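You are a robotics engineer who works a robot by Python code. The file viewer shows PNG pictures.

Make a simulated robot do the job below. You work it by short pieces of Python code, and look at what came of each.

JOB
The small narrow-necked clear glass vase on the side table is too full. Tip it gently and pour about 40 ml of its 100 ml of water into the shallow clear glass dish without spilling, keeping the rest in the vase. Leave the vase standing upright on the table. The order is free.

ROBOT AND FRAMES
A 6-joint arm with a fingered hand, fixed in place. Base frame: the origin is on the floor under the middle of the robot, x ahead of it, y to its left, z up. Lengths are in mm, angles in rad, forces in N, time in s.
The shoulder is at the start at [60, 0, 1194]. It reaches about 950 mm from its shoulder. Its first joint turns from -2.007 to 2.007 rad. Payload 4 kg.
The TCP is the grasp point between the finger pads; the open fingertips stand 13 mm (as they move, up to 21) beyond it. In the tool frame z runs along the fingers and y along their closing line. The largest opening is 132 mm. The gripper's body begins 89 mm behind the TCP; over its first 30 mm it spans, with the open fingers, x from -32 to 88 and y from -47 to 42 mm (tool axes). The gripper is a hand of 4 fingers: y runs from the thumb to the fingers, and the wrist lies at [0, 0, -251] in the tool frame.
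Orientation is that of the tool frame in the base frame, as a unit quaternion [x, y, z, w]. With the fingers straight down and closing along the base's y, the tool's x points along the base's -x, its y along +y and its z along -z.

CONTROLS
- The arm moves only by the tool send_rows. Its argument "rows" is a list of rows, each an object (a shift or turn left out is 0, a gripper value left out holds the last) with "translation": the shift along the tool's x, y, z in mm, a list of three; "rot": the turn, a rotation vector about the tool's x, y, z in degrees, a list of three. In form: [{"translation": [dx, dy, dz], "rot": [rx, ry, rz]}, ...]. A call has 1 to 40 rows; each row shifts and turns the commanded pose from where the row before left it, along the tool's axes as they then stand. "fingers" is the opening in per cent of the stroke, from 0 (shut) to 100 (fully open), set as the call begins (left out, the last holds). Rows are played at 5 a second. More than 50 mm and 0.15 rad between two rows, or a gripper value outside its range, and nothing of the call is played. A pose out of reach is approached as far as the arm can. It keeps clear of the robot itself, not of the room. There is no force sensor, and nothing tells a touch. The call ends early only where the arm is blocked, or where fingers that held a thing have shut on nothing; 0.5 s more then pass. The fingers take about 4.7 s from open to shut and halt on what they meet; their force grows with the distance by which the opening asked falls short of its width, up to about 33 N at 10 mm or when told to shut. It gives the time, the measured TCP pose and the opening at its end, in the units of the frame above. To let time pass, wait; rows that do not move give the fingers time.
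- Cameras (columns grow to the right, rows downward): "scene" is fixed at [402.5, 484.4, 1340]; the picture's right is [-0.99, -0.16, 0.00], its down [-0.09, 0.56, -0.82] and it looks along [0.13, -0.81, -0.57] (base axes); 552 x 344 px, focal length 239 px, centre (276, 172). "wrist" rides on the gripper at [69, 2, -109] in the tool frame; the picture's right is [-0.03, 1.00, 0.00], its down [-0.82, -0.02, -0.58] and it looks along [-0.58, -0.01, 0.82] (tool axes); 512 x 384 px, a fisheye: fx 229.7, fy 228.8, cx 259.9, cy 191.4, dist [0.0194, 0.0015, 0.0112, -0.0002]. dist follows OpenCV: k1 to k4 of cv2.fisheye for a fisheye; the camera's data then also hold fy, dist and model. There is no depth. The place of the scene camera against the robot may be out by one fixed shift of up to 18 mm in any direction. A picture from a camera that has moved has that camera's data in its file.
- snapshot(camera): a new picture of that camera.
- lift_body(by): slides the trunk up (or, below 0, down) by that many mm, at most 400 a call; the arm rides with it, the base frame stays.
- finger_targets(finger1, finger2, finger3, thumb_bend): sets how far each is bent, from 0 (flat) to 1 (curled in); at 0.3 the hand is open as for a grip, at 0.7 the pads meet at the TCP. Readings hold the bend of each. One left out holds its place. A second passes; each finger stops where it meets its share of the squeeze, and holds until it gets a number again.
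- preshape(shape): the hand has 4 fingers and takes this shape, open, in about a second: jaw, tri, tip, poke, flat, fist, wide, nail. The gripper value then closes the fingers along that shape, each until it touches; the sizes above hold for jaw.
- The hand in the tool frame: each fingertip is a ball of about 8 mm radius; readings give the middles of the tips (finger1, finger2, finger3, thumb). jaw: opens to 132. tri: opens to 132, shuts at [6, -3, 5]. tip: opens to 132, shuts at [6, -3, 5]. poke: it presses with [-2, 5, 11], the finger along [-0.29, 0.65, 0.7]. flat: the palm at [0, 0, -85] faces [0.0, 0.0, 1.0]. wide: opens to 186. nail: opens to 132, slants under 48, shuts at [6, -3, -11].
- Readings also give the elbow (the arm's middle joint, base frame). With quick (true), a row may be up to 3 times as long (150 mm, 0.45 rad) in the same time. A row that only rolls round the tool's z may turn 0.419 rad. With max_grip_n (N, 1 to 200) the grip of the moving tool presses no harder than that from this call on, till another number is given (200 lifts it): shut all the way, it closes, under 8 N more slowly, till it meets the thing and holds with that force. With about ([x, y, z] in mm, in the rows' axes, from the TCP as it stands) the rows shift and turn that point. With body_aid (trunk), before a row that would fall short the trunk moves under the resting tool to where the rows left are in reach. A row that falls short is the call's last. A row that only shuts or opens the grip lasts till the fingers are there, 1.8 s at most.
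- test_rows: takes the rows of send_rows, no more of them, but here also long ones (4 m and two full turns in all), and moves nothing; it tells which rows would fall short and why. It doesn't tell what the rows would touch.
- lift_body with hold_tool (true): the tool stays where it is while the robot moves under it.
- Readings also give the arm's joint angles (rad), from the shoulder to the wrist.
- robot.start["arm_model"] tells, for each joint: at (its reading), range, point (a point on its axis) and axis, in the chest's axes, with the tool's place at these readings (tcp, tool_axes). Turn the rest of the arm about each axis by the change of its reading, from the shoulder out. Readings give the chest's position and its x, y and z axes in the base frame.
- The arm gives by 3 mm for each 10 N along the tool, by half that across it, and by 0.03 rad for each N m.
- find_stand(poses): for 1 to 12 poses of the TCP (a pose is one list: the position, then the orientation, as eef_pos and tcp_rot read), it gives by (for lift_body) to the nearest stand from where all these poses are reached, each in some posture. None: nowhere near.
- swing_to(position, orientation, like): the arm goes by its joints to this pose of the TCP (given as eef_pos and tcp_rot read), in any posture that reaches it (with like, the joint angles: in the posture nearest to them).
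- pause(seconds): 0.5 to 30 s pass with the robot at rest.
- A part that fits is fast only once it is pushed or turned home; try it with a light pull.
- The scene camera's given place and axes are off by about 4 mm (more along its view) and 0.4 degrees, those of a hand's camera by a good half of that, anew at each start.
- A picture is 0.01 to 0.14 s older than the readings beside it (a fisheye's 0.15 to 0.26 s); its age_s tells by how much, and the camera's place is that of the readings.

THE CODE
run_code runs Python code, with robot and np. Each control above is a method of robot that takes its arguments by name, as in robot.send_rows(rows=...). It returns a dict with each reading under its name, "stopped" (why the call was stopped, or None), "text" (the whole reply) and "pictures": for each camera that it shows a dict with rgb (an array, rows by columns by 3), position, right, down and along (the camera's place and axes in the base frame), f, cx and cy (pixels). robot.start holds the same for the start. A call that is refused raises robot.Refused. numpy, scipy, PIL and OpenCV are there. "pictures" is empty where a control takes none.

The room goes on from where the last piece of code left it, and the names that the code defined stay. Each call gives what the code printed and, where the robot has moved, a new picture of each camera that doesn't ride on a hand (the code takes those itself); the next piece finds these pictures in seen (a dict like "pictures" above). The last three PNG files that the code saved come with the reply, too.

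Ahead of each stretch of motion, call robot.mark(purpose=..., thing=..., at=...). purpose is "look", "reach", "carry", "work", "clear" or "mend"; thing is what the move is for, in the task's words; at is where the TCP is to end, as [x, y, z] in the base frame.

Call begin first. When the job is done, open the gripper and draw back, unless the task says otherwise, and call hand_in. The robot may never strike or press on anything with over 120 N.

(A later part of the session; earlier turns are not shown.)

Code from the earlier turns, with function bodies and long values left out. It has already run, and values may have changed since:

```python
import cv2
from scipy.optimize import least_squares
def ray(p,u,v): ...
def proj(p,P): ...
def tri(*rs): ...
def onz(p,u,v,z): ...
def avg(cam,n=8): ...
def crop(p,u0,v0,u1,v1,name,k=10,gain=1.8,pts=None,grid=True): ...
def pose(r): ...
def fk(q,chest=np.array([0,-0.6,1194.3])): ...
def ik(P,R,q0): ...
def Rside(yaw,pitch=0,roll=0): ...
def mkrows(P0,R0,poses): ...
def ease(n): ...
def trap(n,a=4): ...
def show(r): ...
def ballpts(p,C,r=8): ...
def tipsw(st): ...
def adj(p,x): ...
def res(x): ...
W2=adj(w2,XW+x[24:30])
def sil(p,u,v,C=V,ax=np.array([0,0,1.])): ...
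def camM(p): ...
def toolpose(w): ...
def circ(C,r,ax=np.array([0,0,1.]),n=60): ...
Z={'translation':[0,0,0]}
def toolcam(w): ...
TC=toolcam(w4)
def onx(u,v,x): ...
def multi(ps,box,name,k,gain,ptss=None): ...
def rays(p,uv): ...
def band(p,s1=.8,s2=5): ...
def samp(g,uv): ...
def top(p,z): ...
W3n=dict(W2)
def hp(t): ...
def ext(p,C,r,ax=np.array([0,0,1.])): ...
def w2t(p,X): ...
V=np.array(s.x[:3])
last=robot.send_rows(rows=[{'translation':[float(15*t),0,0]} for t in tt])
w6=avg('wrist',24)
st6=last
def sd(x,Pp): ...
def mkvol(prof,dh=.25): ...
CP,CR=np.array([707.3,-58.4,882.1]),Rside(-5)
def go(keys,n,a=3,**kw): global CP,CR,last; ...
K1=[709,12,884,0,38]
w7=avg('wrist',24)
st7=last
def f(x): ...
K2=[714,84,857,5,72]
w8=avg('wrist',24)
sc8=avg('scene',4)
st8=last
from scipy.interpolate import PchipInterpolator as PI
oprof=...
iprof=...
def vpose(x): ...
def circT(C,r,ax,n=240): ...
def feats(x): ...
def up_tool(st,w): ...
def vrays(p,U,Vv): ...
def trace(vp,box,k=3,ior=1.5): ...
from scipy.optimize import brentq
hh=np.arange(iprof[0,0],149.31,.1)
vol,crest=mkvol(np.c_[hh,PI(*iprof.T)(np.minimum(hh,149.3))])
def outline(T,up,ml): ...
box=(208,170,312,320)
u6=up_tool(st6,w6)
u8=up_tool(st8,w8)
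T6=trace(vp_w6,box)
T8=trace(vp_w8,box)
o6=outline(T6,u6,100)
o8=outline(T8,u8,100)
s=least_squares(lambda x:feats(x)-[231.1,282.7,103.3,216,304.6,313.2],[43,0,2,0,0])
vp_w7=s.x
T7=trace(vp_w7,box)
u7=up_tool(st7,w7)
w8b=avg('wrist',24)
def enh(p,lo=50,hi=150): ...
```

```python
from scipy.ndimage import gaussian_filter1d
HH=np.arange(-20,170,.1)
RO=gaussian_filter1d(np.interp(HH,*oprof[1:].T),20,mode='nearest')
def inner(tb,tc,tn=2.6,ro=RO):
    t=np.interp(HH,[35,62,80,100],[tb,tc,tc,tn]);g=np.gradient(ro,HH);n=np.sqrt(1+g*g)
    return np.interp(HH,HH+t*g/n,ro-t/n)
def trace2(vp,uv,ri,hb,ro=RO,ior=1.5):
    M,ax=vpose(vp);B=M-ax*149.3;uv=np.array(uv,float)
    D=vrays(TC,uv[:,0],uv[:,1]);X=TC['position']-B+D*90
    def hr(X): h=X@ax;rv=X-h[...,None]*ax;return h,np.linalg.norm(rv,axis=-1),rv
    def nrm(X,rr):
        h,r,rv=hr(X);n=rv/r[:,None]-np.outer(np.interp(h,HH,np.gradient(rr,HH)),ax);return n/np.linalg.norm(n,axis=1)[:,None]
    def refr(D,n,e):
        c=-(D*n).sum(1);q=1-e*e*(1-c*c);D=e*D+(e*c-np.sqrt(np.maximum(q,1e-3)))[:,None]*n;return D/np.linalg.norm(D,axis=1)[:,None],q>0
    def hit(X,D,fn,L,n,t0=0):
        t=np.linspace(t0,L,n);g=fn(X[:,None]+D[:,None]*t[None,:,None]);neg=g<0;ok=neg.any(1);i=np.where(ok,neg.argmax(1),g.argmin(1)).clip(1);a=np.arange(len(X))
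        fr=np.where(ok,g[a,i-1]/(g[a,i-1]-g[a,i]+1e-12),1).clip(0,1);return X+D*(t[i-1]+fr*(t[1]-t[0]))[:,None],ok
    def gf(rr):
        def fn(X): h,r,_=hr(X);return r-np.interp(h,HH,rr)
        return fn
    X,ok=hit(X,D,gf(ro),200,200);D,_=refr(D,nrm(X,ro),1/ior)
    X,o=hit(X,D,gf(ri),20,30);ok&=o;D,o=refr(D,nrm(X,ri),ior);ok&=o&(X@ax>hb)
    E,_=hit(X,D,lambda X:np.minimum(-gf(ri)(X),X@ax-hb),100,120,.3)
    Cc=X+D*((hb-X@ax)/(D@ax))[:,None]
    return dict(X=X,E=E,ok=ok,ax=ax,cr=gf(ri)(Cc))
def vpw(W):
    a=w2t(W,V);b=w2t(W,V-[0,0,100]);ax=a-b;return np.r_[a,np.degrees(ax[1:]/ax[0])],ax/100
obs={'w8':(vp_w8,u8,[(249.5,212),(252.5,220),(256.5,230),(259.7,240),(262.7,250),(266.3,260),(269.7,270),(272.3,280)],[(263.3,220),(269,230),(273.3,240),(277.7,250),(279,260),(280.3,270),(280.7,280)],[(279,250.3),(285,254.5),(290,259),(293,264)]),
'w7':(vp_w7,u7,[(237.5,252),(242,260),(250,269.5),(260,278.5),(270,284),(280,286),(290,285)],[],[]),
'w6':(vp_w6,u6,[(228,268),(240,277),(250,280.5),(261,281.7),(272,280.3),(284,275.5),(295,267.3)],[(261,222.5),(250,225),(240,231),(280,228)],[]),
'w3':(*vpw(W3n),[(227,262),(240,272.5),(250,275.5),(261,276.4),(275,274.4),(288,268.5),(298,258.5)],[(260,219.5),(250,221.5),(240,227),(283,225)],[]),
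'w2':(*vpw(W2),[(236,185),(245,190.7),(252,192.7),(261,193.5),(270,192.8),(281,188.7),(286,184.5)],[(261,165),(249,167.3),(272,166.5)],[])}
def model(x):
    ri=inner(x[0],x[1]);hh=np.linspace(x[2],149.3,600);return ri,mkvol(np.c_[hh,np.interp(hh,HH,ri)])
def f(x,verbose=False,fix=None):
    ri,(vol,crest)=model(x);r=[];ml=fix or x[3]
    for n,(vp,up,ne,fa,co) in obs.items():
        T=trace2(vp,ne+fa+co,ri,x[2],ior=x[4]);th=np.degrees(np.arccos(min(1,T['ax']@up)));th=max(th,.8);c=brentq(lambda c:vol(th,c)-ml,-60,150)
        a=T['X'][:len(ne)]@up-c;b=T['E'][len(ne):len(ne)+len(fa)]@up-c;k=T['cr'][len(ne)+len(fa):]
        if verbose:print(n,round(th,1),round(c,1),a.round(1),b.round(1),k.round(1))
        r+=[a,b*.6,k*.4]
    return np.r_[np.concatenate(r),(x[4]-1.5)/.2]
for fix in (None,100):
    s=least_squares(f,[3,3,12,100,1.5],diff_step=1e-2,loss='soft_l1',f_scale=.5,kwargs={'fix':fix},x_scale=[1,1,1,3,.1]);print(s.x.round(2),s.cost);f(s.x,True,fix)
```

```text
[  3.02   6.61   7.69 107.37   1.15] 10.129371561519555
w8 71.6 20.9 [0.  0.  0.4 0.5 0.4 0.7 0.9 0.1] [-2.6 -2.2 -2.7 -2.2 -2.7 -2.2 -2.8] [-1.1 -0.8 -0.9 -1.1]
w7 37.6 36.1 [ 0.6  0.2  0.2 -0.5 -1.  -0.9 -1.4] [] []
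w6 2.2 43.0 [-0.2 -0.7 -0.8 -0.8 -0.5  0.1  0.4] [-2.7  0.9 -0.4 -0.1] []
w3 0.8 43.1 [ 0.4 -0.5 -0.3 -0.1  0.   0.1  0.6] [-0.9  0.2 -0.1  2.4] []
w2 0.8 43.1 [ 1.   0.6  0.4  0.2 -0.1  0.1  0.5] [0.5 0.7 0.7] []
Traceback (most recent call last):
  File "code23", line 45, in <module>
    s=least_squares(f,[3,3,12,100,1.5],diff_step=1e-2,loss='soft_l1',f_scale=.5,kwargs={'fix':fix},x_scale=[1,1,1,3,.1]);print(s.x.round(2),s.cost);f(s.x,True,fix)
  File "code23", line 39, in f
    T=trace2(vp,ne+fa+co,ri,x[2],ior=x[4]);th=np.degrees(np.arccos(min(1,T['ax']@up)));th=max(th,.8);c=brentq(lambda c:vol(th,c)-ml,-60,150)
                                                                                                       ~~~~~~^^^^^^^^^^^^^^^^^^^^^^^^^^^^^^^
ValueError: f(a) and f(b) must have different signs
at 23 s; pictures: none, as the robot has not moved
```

```python
obs['w8']=(vp_w8,u8,obs['w8'][2],[],obs['w8'][4])
def f(x,verbose=False,sm=1):
    ri,(vol,crest)=model(x);r=[]
    for n,(vp,up,ne,fa,co) in obs.items():
        T=trace2(vp,ne+fa+co,ri,x[2]);th=np.degrees(np.arccos(min(1,T['ax']@up)));th=max(th,.8);c=brentq(lambda c:vol(th,c)-100,-60,150)+x[3]-1
        a=T['X'][:len(ne)]@up-c;b=T['E'][len(ne):len(ne)+len(fa)]@up-c;k=T['cr'][len(ne)+len(fa):]
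        if verbose:print(n,round(th,1),round(c,1),a.round(1),b.round(1),k.round(1))
        r+=[a,b*.3,k*.4]
    return np.r_[np.concatenate(r),(x[3]-1)/sm,(x[0]-x[1])/1]
fits=[]
for sm in (.01,2):
    s=least_squares(f,[3,3,12,1],diff_step=1e-2,loss='soft_l1',f_scale=.5,kwargs={'sm':sm},bounds=([1,1,3,-2],[7,7,20,5]));print(s.x.round(2),s.cost);f(s.x,True);fits.append(s.x)
    ri,(vol,crest)=model(s.x);print([(th,round(vol(th,crest(th))),round(vol(th,crest(th,True)))) for th in range(78,94)])
```

```text
[ 3.06  5.82 11.05  1.  ] 10.207248949979732
w8 71.6 21.0 [1.5 0.7 0.7 0.6 0.5 0.7 0.8 0.1] [] [-2.3 -1.  -1.7 -2.1]
w7 37.6 37.2 [ 1.1  0.5  0.1 -0.5 -1.1 -1.2 -1.5] [] []
w6 2.2 44.4 [ 0.5 -0.5 -0.8 -0.8 -0.5  0.2  0.9] [-6.8  2.7  1.7  2. ] []
w3 0.8 44.4 [ 1.  -0.5 -0.4 -0.3 -0.1  0.2  1.2] [-1.6  0.8  1.4  4. ] []
w2 0.8 44.4 [ 0.9 -0.  -0.4 -0.6 -0.8 -0.4  0.4] [-1.3 -0.2 -0.2] []
[(78, 118, 118), (79, 113, 112), (80, 107, 105), (81, 101, 99), (82, 95, 92), (83, 90, 85), (84, 84, 79), (85, 78, 72), (86, 73, 65), (87, 67, 59), (88, 62, 53), (89, 56, 47), (90, 54, 41), (91, 52, 35), (92, 49, 30), (93, 47, 24)]
[3.23 5.09 7.93 4.36] 8.06241018447593
w8 71.6 21.7 [ 0.8  0.1  0.2  0.1 -0.   0.2  0.3 -0.6] [] [-0.3  0.5 -0.  -0.2]
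w7 37.6 37.3 [ 1.5  0.7  0.3 -0.5 -1.2 -1.4 -1.7] [] []
w6 2.2 44.3 [ 0.7 -0.3 -0.6 -0.6 -0.3  0.4  1.2] [-5.4  1.2 -0.1  0.2] []
w3 0.8 44.3 [ 1.2 -0.3 -0.3 -0.1  0.   0.4  1.4] [-1.8 -0.1 -0.1  2.1] []
w2 0.8 44.3 [ 1.1  0.1 -0.2 -0.5 -0.7 -0.3  0.5] [-1.2 -0.5 -0.5] []
[(78, 128, 128), (79, 122, 122), (80, 116, 115), (81, 110, 108), (82, 104, 100), (83, 98, 93), (84, 91, 86), (85, 85, 79), (86, 79, 71), (87, 73, 64), (88, 67, 58), (89, 61, 51), (90, 57, 45), (91, 54, 38), (92, 52, 32), (93, 49, 27)]
at 23 s; pictures: none, as the robot has not moved
```

```python
robot.mark(purpose='work',thing='pour water from the vase into the shallow glass dish',at=[714,84,857])
tilt=72.
def roll(to,n,hold=0,a=3):
    global tilt,last,CR
    tt=np.diff(np.r_[0,trap(n,a)])
    last=robot.send_rows(rows=[{'rot':[0,0,float(-(to-tilt)*t)]} for t in tt]+[Z]*hold);tilt=to;CR=Rside(5,0,-to);show(last)
roll(82.5,14)
w9=avg('wrist',3);st9=last;u9=up_tool(st9,w9)
crop(w9,0,0,512,384,'a.png',k=3,gain=1.5,grid=False)
crop(enh(w9,40,160),200,85,320,320,'b.png',k=6,gain=1)
```

```text
{'stopped': None, 'clock': 26.6, 'eef_pos': [714.4, 84.4, 856.5], 'tcp_rot': [0.512, 0.489, 0.551, 0.442], 'opening': 14.8, 'bend': [0.68, 0.67, 0.68, 0.67], 'fingertips': [[17.7, 13.5, 4.4], [-18.0, 14.8, 4.4], [-17.5, -12.1, 2.9], [19.0, -10.9, 2.6]], 'joint angles': [-0.154, 1.108, 0.0, 2.016, 0.068, -1.555, 0.131], 'chest position': [0.2, -0.8, 1013.4]}
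roll [82.42, 82.61, 82.43] pitch [-0.13, 0.11, 0.1]
at 27 s; pictures: scene, a.png, b.png
```

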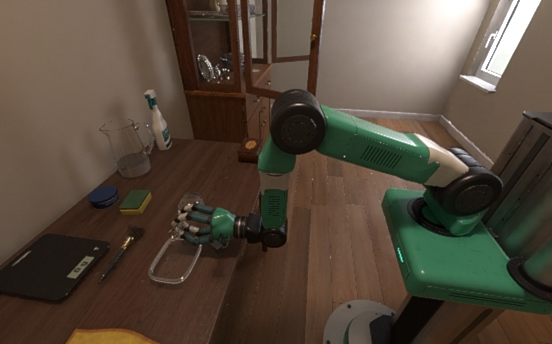

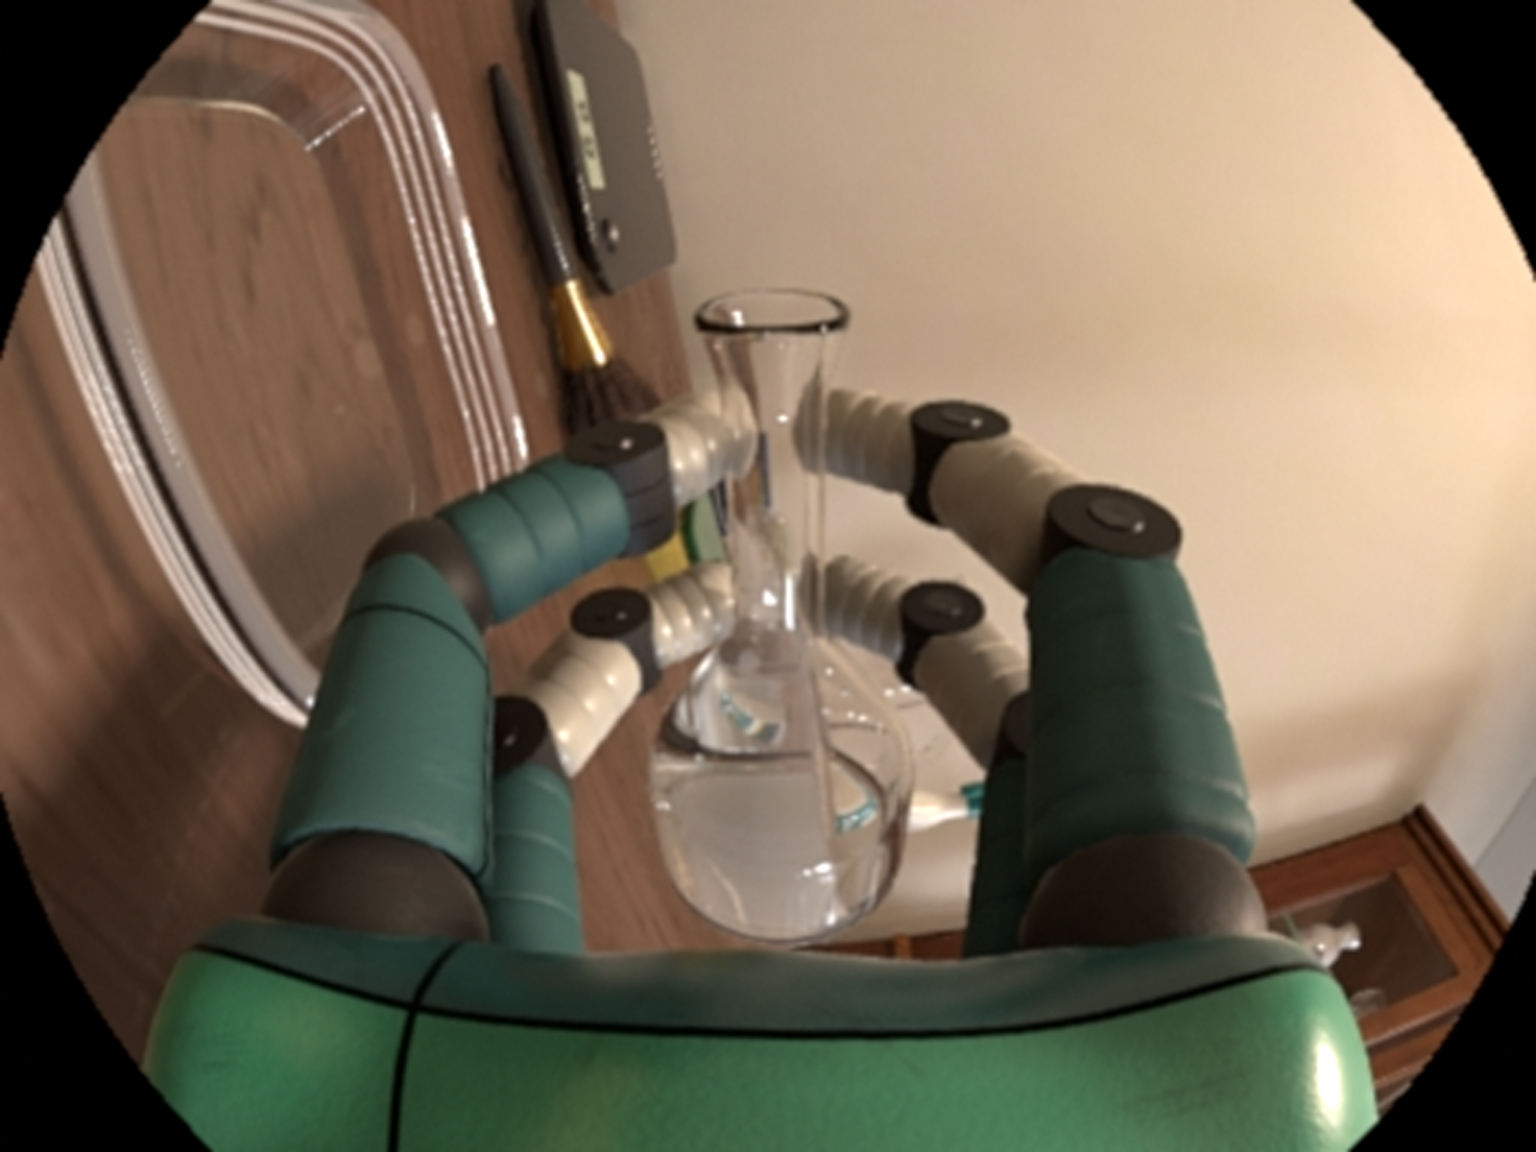

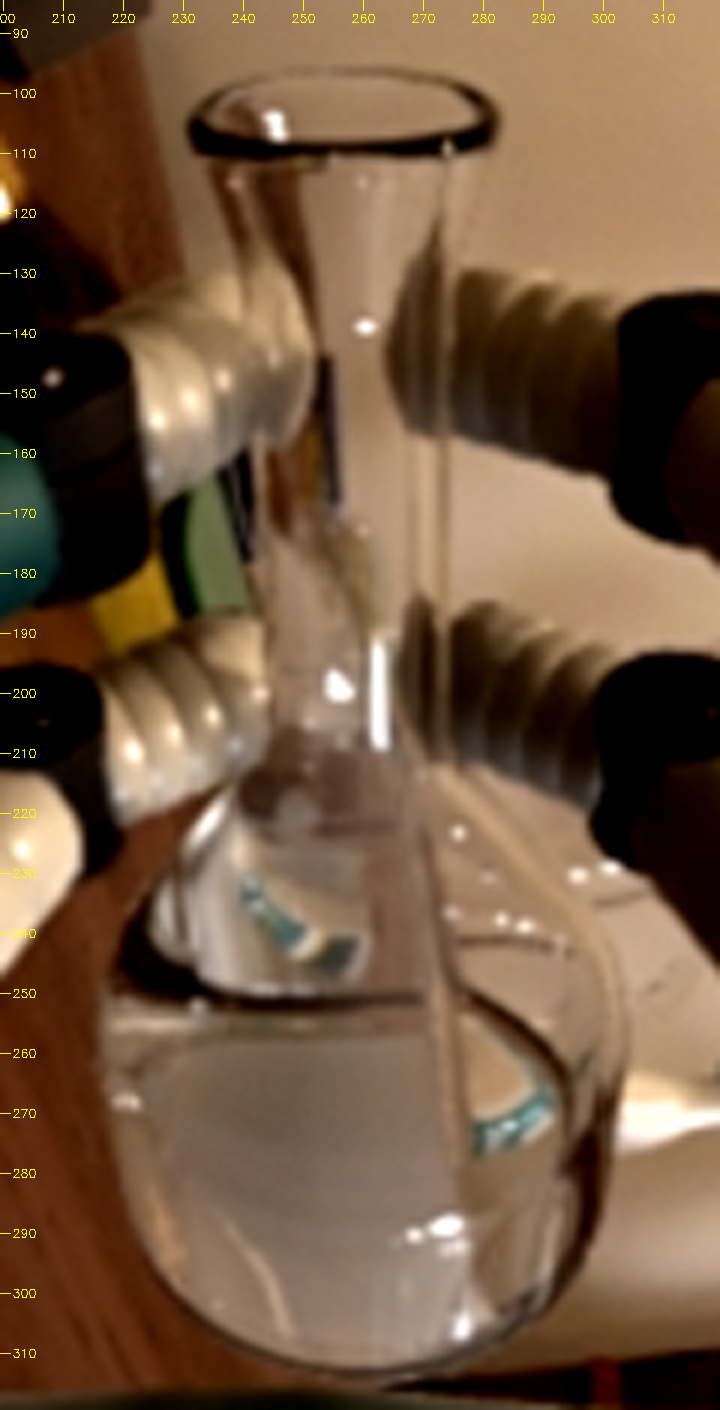

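```python
w9=avg('wrist',24)
def outl(vp,up,x,ml,box=(235,95,295,310)):
    ri,(vol,crest)=model(x);U,Vv=np.meshgrid(np.arange(box[0],box[2],.25),np.arange(box[1],box[3],3.));uv=np.c_[U.ravel(),Vv.ravel()]
    T=trace2(vp,uv,ri,x[2]);th=np.degrees(np.arccos(T['ax']@up));c=brentq(lambda c:vol(th,c)-ml,-60,150)+x[3]-1
    out=[]
    for key in('X','E'):
        m=(T[key]@up>c).reshape(U.shape);ok=T['ok'].reshape(U.shape);e=(m[:,1:]!=m[:,:-1])&ok[:,1:]&ok[:,:-1];out.append(np.c_[U[:,1:][e],Vv[:,1:][e]])
    return np.vstack(out)
e=enh(w9,50,140)
multi([e,e],(232,150,298,312),'a.png',9,1,[None,outl(vp_w8,u9,fits[1],100)])
np.set_printoptions(linewidth=200,suppress=True)
print(np.arange(258,284))
for v in range(210,305,5): print(v,w9['rgb'][v,258:284].mean(1).round().astype(int))
```

```text
[258 259 260 261 262 263 264 265 266 267 268 269 270 271 272 273 274 275 276 277 278 279 280 281 282 283]
210 [ 84  85  86  90  98 105 101  90  91  94  96  94  87  74  73  78  82  79  69  68  70  71  68  61  61  62]
215 [ 76  80  84  84  85  87  90  92  93  93  95 100 103 103 105 114 120 119 114 110 105 102 106 114 115 111]
220 [ 78  80  83  84  86  87  87  88  90  91  91  93  95  97  99 100  99  99 102 107 113 117 118 116 113 113]
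225 [ 88  89  89  86  85  85  86  89  93  94  93  90  90  96 103 103 101 101 104 101 100 100 102 104 108 113]
230 [ 96  95  91  85  83  83  84  86  90  92  93  91  90  91 100 104 106 106 108 108 108 108 116 121 108 102]
235 [ 92  90  90  87  83  83  85  87  88  90  92  92  91  88  88  97 106 106 101 101 103 103 103 103 102 103]
240 [ 96  97 101 100  89  84  84  85  86  87  90  91  92  93  86  80  86  96  99  99  99 101 102 101 100 103]
245 [ 88 105 107  97  89  85  86  87  86  85  88  92  93  93  93  85  83  92 102 107 108 110 110 111 111 112]
250 [ 76  75  75  74  73  73  73  72  72  72  75  81  88  93  96  93  84  74  64  56  61  73  87 100 110 113]
255 [ 84  85  85  87  87  84  83  84  86  87  88  88  89  92  95  96  94  97 105 110 105  96  87  77  70  64]
260 [ 93  94  94  95  95  96  96  96  97  97  97  97  95  92  93  98  94  90  92  99 103 105 107 110 112 113]
265 [ 90  91  92  92  93  93  94  94  94  95  95  95  95  95  93  93  94  92  93 102 110 111 111 112 112 112]
270 [ 91  91  91  92  93  93  93  94  94  95  95  96  96  96  95  95  94  91  88  95 109 118 120 121 120 116]
275 [ 92  92  93  93  94  94  95  95  96  96  96  97  97  98  98  97  95  94  90  85  79  73  86 108 101  86]
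280 [ 95  95  96  96  97  97  97  97  98  99  99  99 100 100 100 100  98  95  90  85  83  84  86  88  89  91]
285 [ 96  96  97  98  98  98  98  99  99 100 100 100 100 100 101 101 101  99  95  89  84  82  82  84  87  89]
290 [ 99  99  99 100 100 101 101 102 103 115 148 153 131 129 147 160 167 157 131 113 104  97  93  90  85  84]
295 [100 100 100 101 103 103 104 105 106 107 108 110 111 112 112 113 114 117 119 116 105  92  85  86  88  88]
300 [102 102 103 103 106 107 106 107 111 116 114 112 111 111 113 114 115 112 107 106 107 107 101  93  88  88]
at 32 s; pictures: a.png
```

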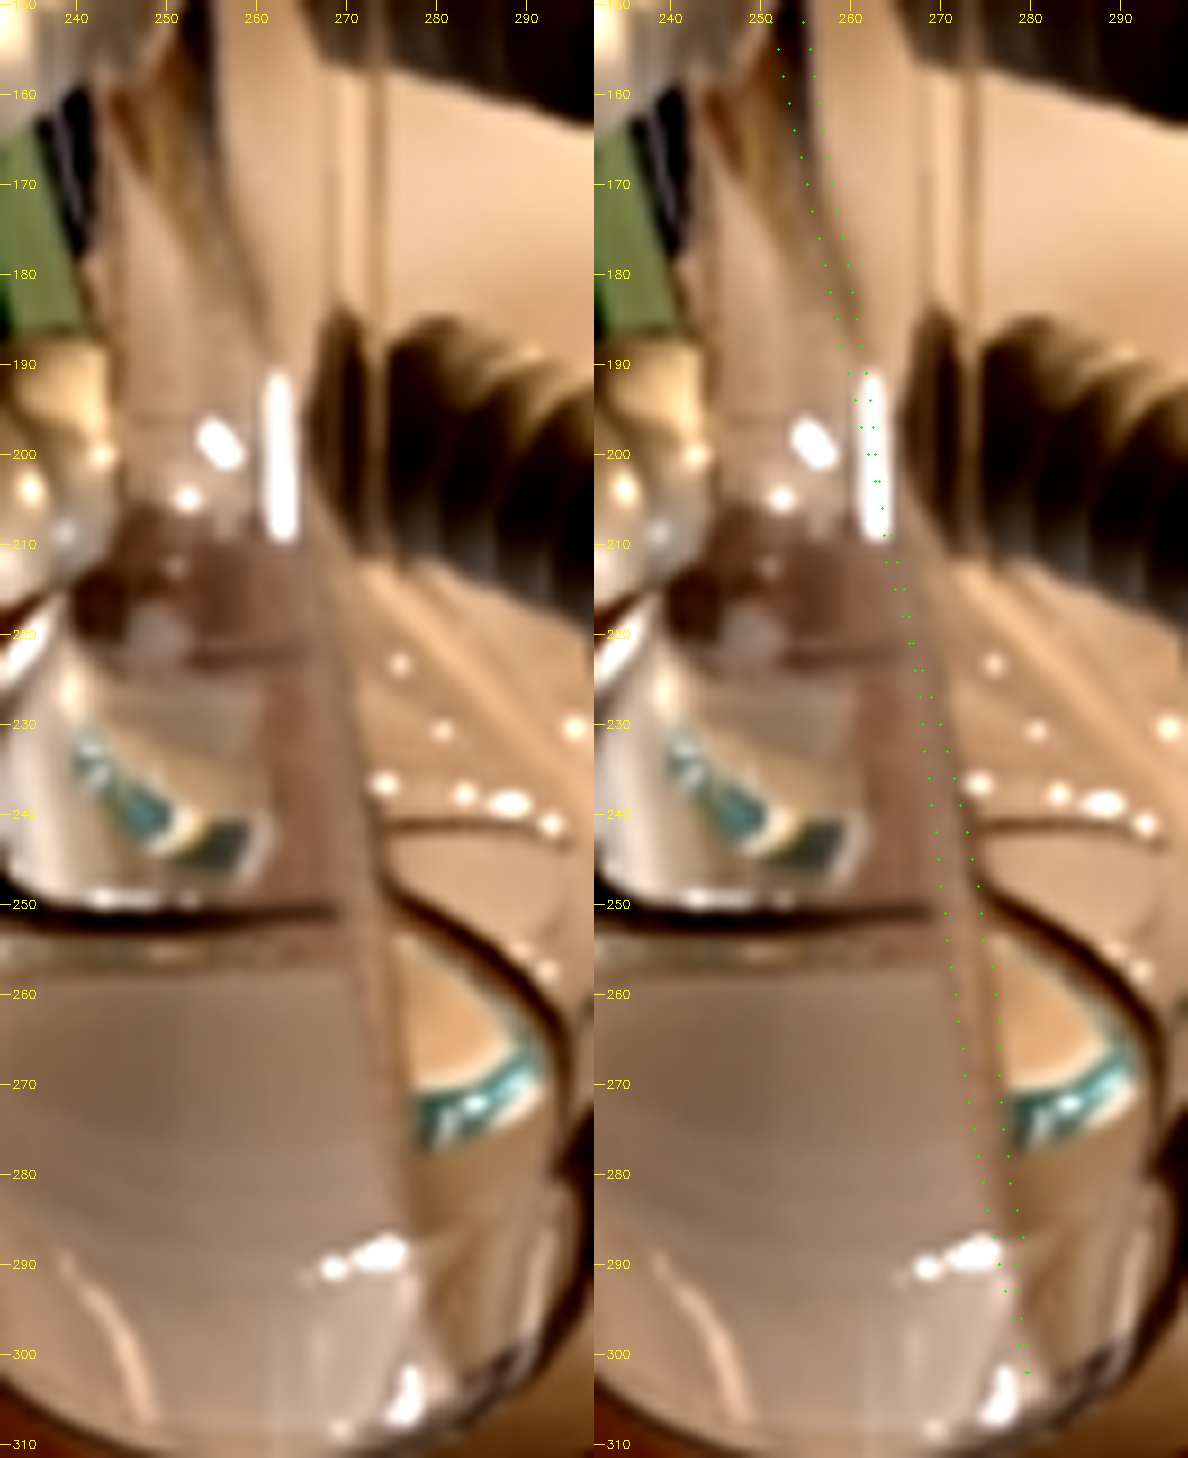

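```python
w9b=avg('wrist',3)
crop(w9b,0,0,330,330,'a.png',k=4,gain=1.7,grid=False)
multi([enh(w9,50,140),enh(w9b,50,140)],(222,90,298,260),'b.png',8,1)
```

```text
at 36 s; pictures: a.png, b.png
```

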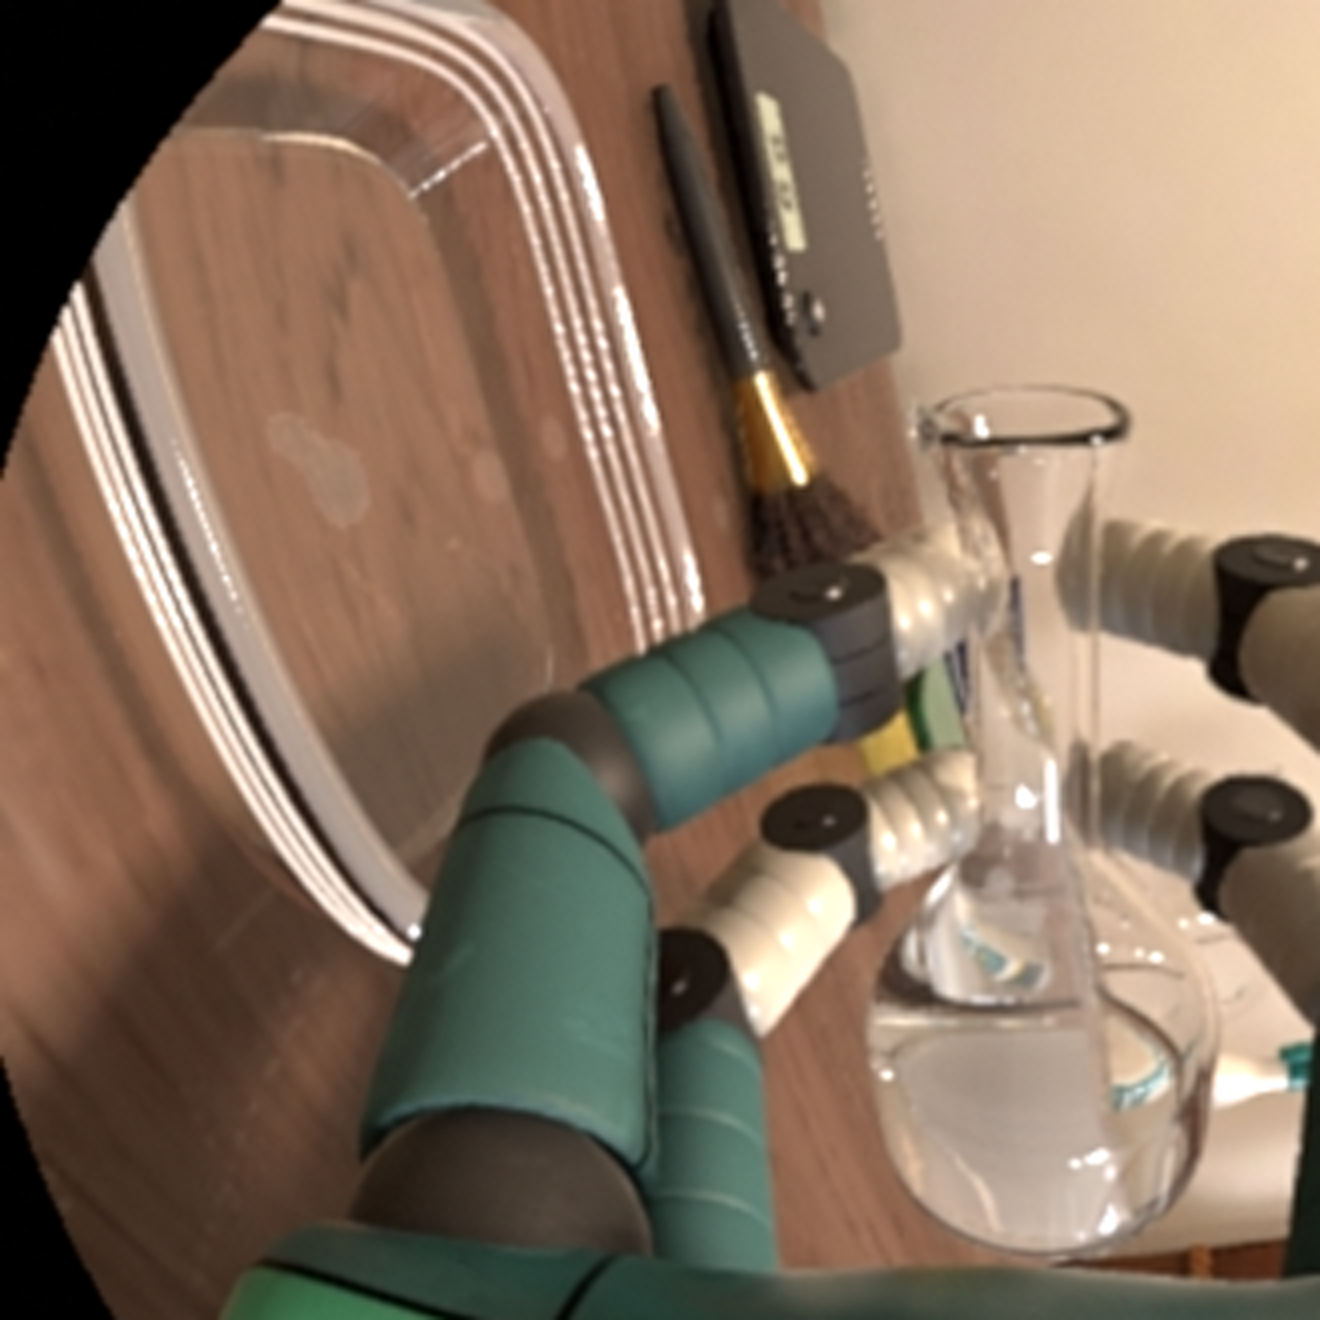

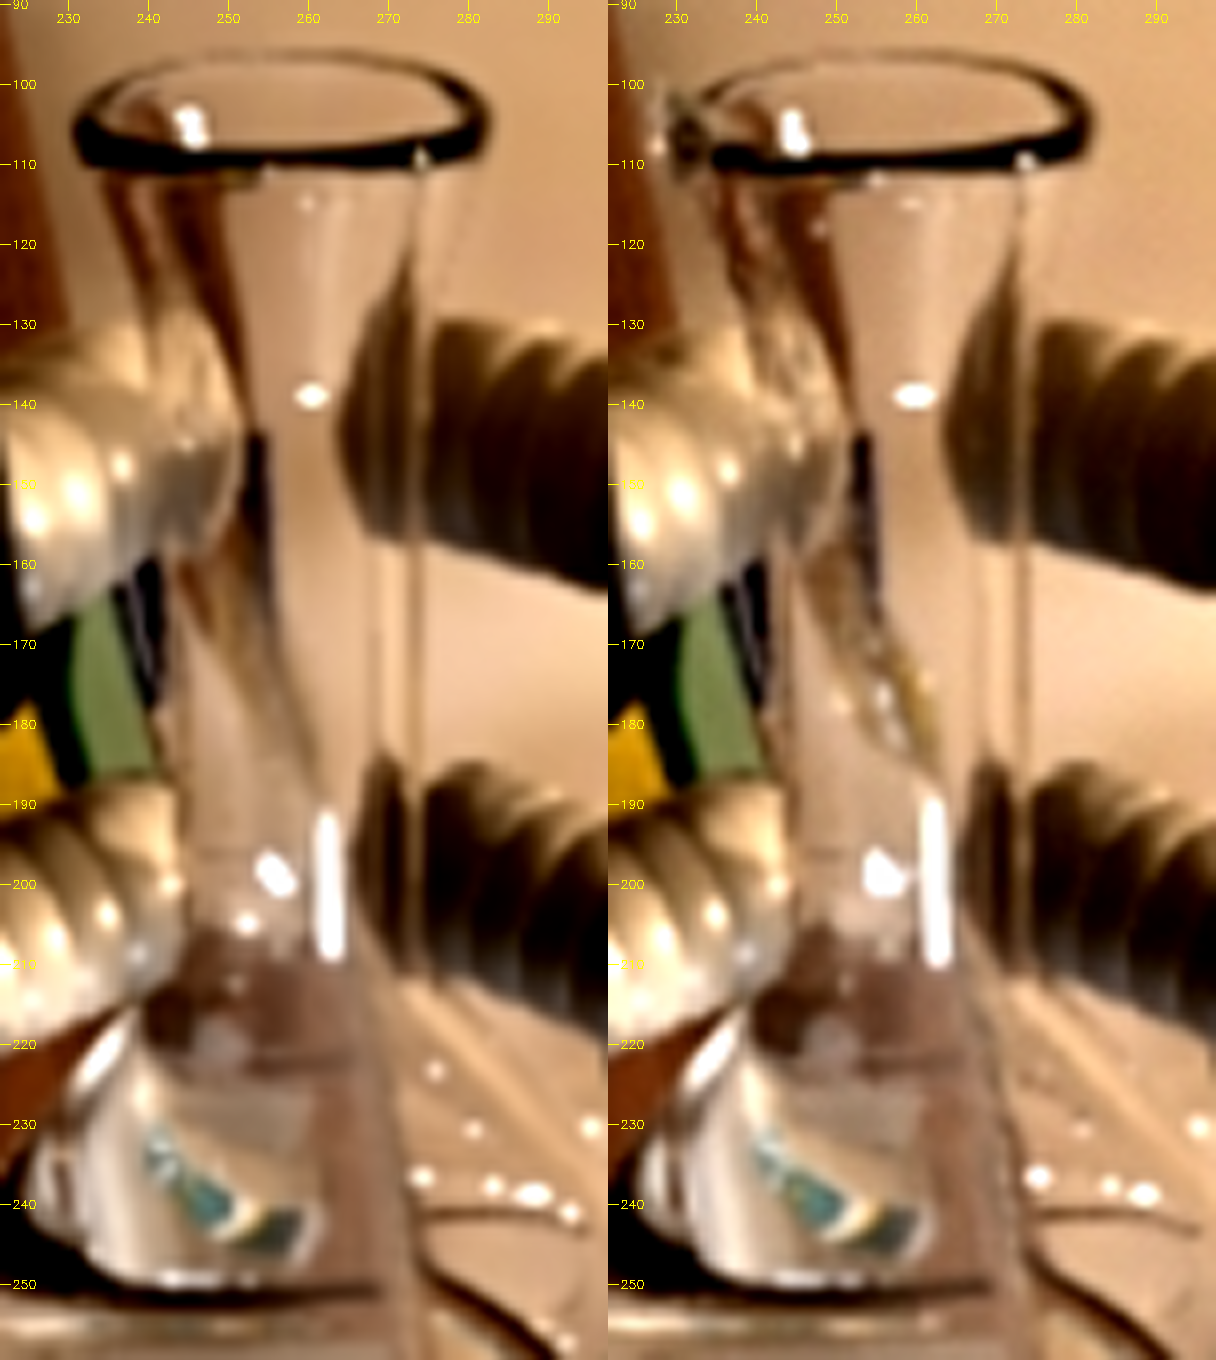

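```python
roll(87.3,8,a=2)
seq=[avg('wrist',1)]
for i in range(3):
    last=robot.pause(seconds=1.5);seq.append(avg('wrist',1));print(last['clock'])
st10=last;u10=up_tool(last,seq[-1])
multi([seq[0],seq[-1]],(0,0,320,330),'a.png',3,1.7)
multi([enh(q,40,150) for q in seq],(232,150,298,312),'b.png',6,1)
```

```text
{'stopped': None, 'clock': 40.5, 'eef_pos': [714.6, 82.7, 856.2], 'tcp_rot': [0.489, 0.508, 0.534, 0.466], 'opening': 14.9, 'bend': [0.68, 0.67, 0.68, 0.66], 'fingertips': [[18.7, 13.0, 3.3], [-18.0, 14.8, 4.4], [-17.5, -12.1, 2.9], [18.3, -10.8, 3.5]], 'joint angles': [-0.152, 1.11, 0.0, 2.014, 0.065, -1.56, 0.045], 'chest position': [0.3, -0.8, 1013.4]}
42.2
43.9
45.6
roll [87.2, 87.29, 87.36] pitch [0.29, 0.31, 0.39]
at 46 s; pictures: scene, a.png, b.png
```

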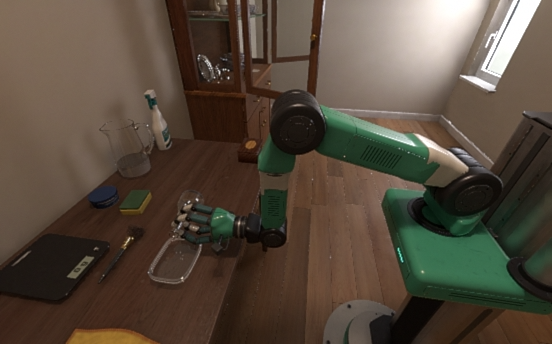

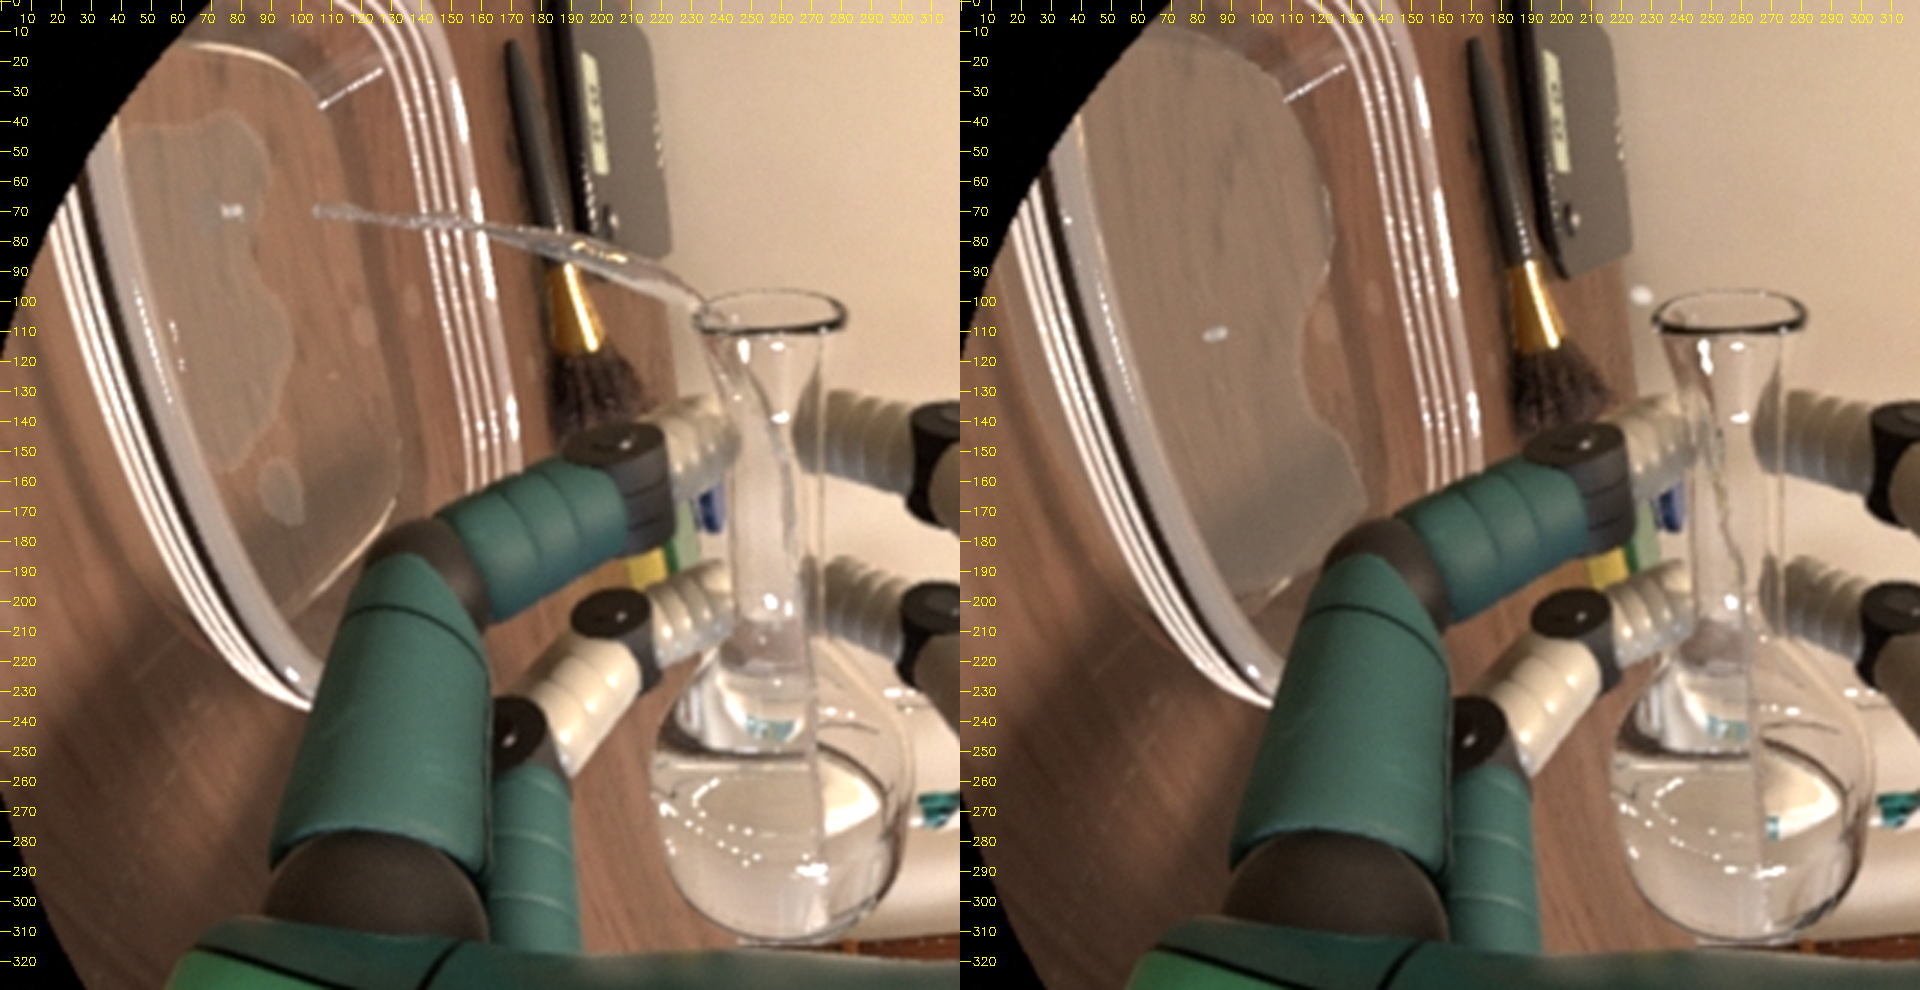

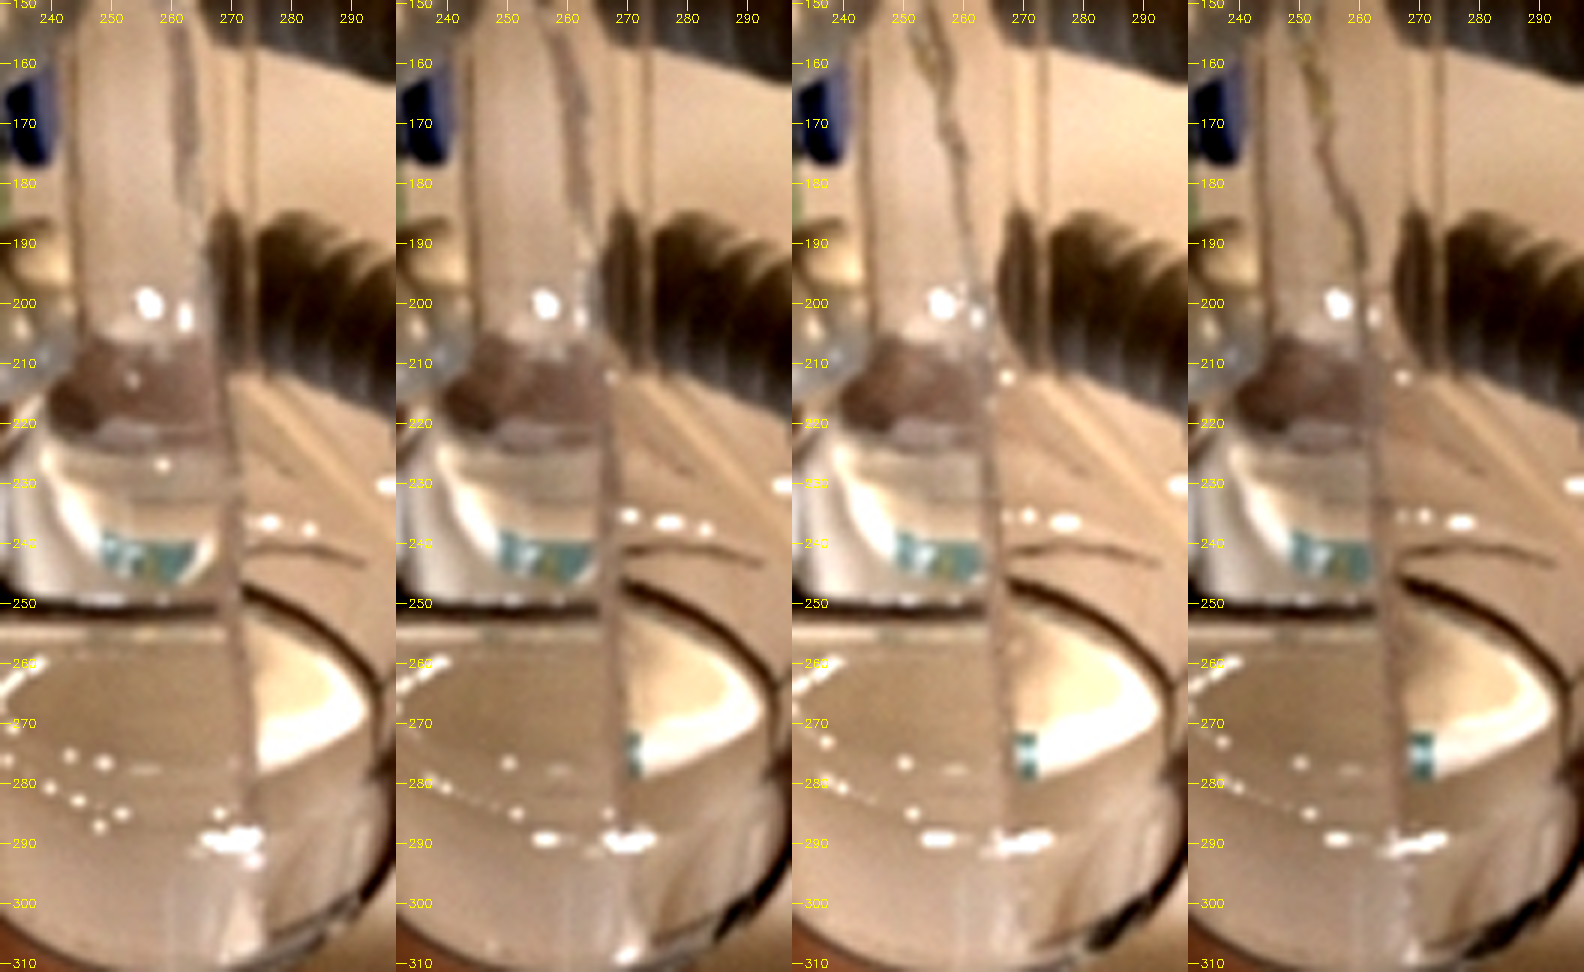

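```python
w10=avg('wrist',2)
def gauge(ne,up,vp=None):
    out=[]
    for x in fits:
        ri,(vol,crest)=model(x);T=trace2(vp_w8 if vp is None else vp,ne,ri,x[2]);th=max(.8,np.degrees(np.arccos(T['ax']@up)));c=T['X']@up-(x[3]-1)
        out.append([round(float(vol(th,k)),1) for k in c]+['head',round(float(c.mean()-crest(th)),1)])
    return out
def edge(w):
    g=w['rgb'].mean(2);a=g[250:253].min(0)[250:275];lo=a[2:8].mean();i=np.argmax(a>lo+18);return 250+i-1+(lo+18-a[i-1])/(a[i]-a[i-1]),a.round().astype(int)
for n,w,u in [('w8',w8,u8),('w9',w9,u9),('w9b',w9b,u9)]+[('s%d'%i,q,u10) for i,q in enumerate(seq)]+[('now',w10,u10)]:
    e_,a=edge(w);print(n,round(e_,2),gauge([(e_,251)],u),a)
multi([enh(w9,40,150),enh(w10,40,150)],(210,195,310,318),'b.png',9,1)
crop(w10,0,0,330,330,'a.png',k=3,gain=1.7,grid=False)
```

```text
w8 262.8 [[101.3, 'head', -16.9], [99.6, 'head', -20.0]] [56 57 58 60 61 61 62 62 63 63 63 63 68 81 94 94 90 90 93 94 94 94 95 96 96]
w9 267.85 [[98.9, 'head', 0.7], [94.5, 'head', -2.6]] [45 45 47 49 51 53 54 55 57 60 63 63 63 64 64 65 66 67 70 77 86 92 94 93 84]
w9b 268.79 [[100.9, 'head', 1.2], [96.6, 'head', -2.0]] [48 50 51 53 55 57 60 61 61 62 64 65 66 67 68 69 69 69 70 75 85 92 95 98 93]
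s0 267.36 [[94.9, 'head', 6.4], [88.1, 'head', 3.0]] [50 50 50 52 55 58 58 60 62 61 62 61 63 64 64 66 65 69 82 90 92 92 82 71 69]
s1 264.93 [[89.1, 'head', 5.0], [82.0, 'head', 1.6]] [48 47 48 51 54 55 56 58 60 60 60 59 60 61 63 72 87 90 90 89 83 77 70 65 65]
s2 263.25 [[85.2, 'head', 4.0], [77.9, 'head', 0.7]] [ 53  52  54  57  58  61  63  63  64  66  67  65  67  74  88  98  99 101  98  93  90  85  77  72  68]
s3 262.53 [[83.4, 'head', 3.6], [76.1, 'head', 0.3]] [46 45 46 48 51 53 54 57 56 58 59 57 62 77 85 84 87 90 90 86 79 75 67 60 57]
now 261.62 [[81.3, 'head', 3.1], [74.0, 'head', -0.3]] [48 48 49 52 54 57 58 60 60 62 62 64 78 88 92 93 93 94 98 96 89 83 73 66 62]
at 49 s; pictures: b.png, a.png
```

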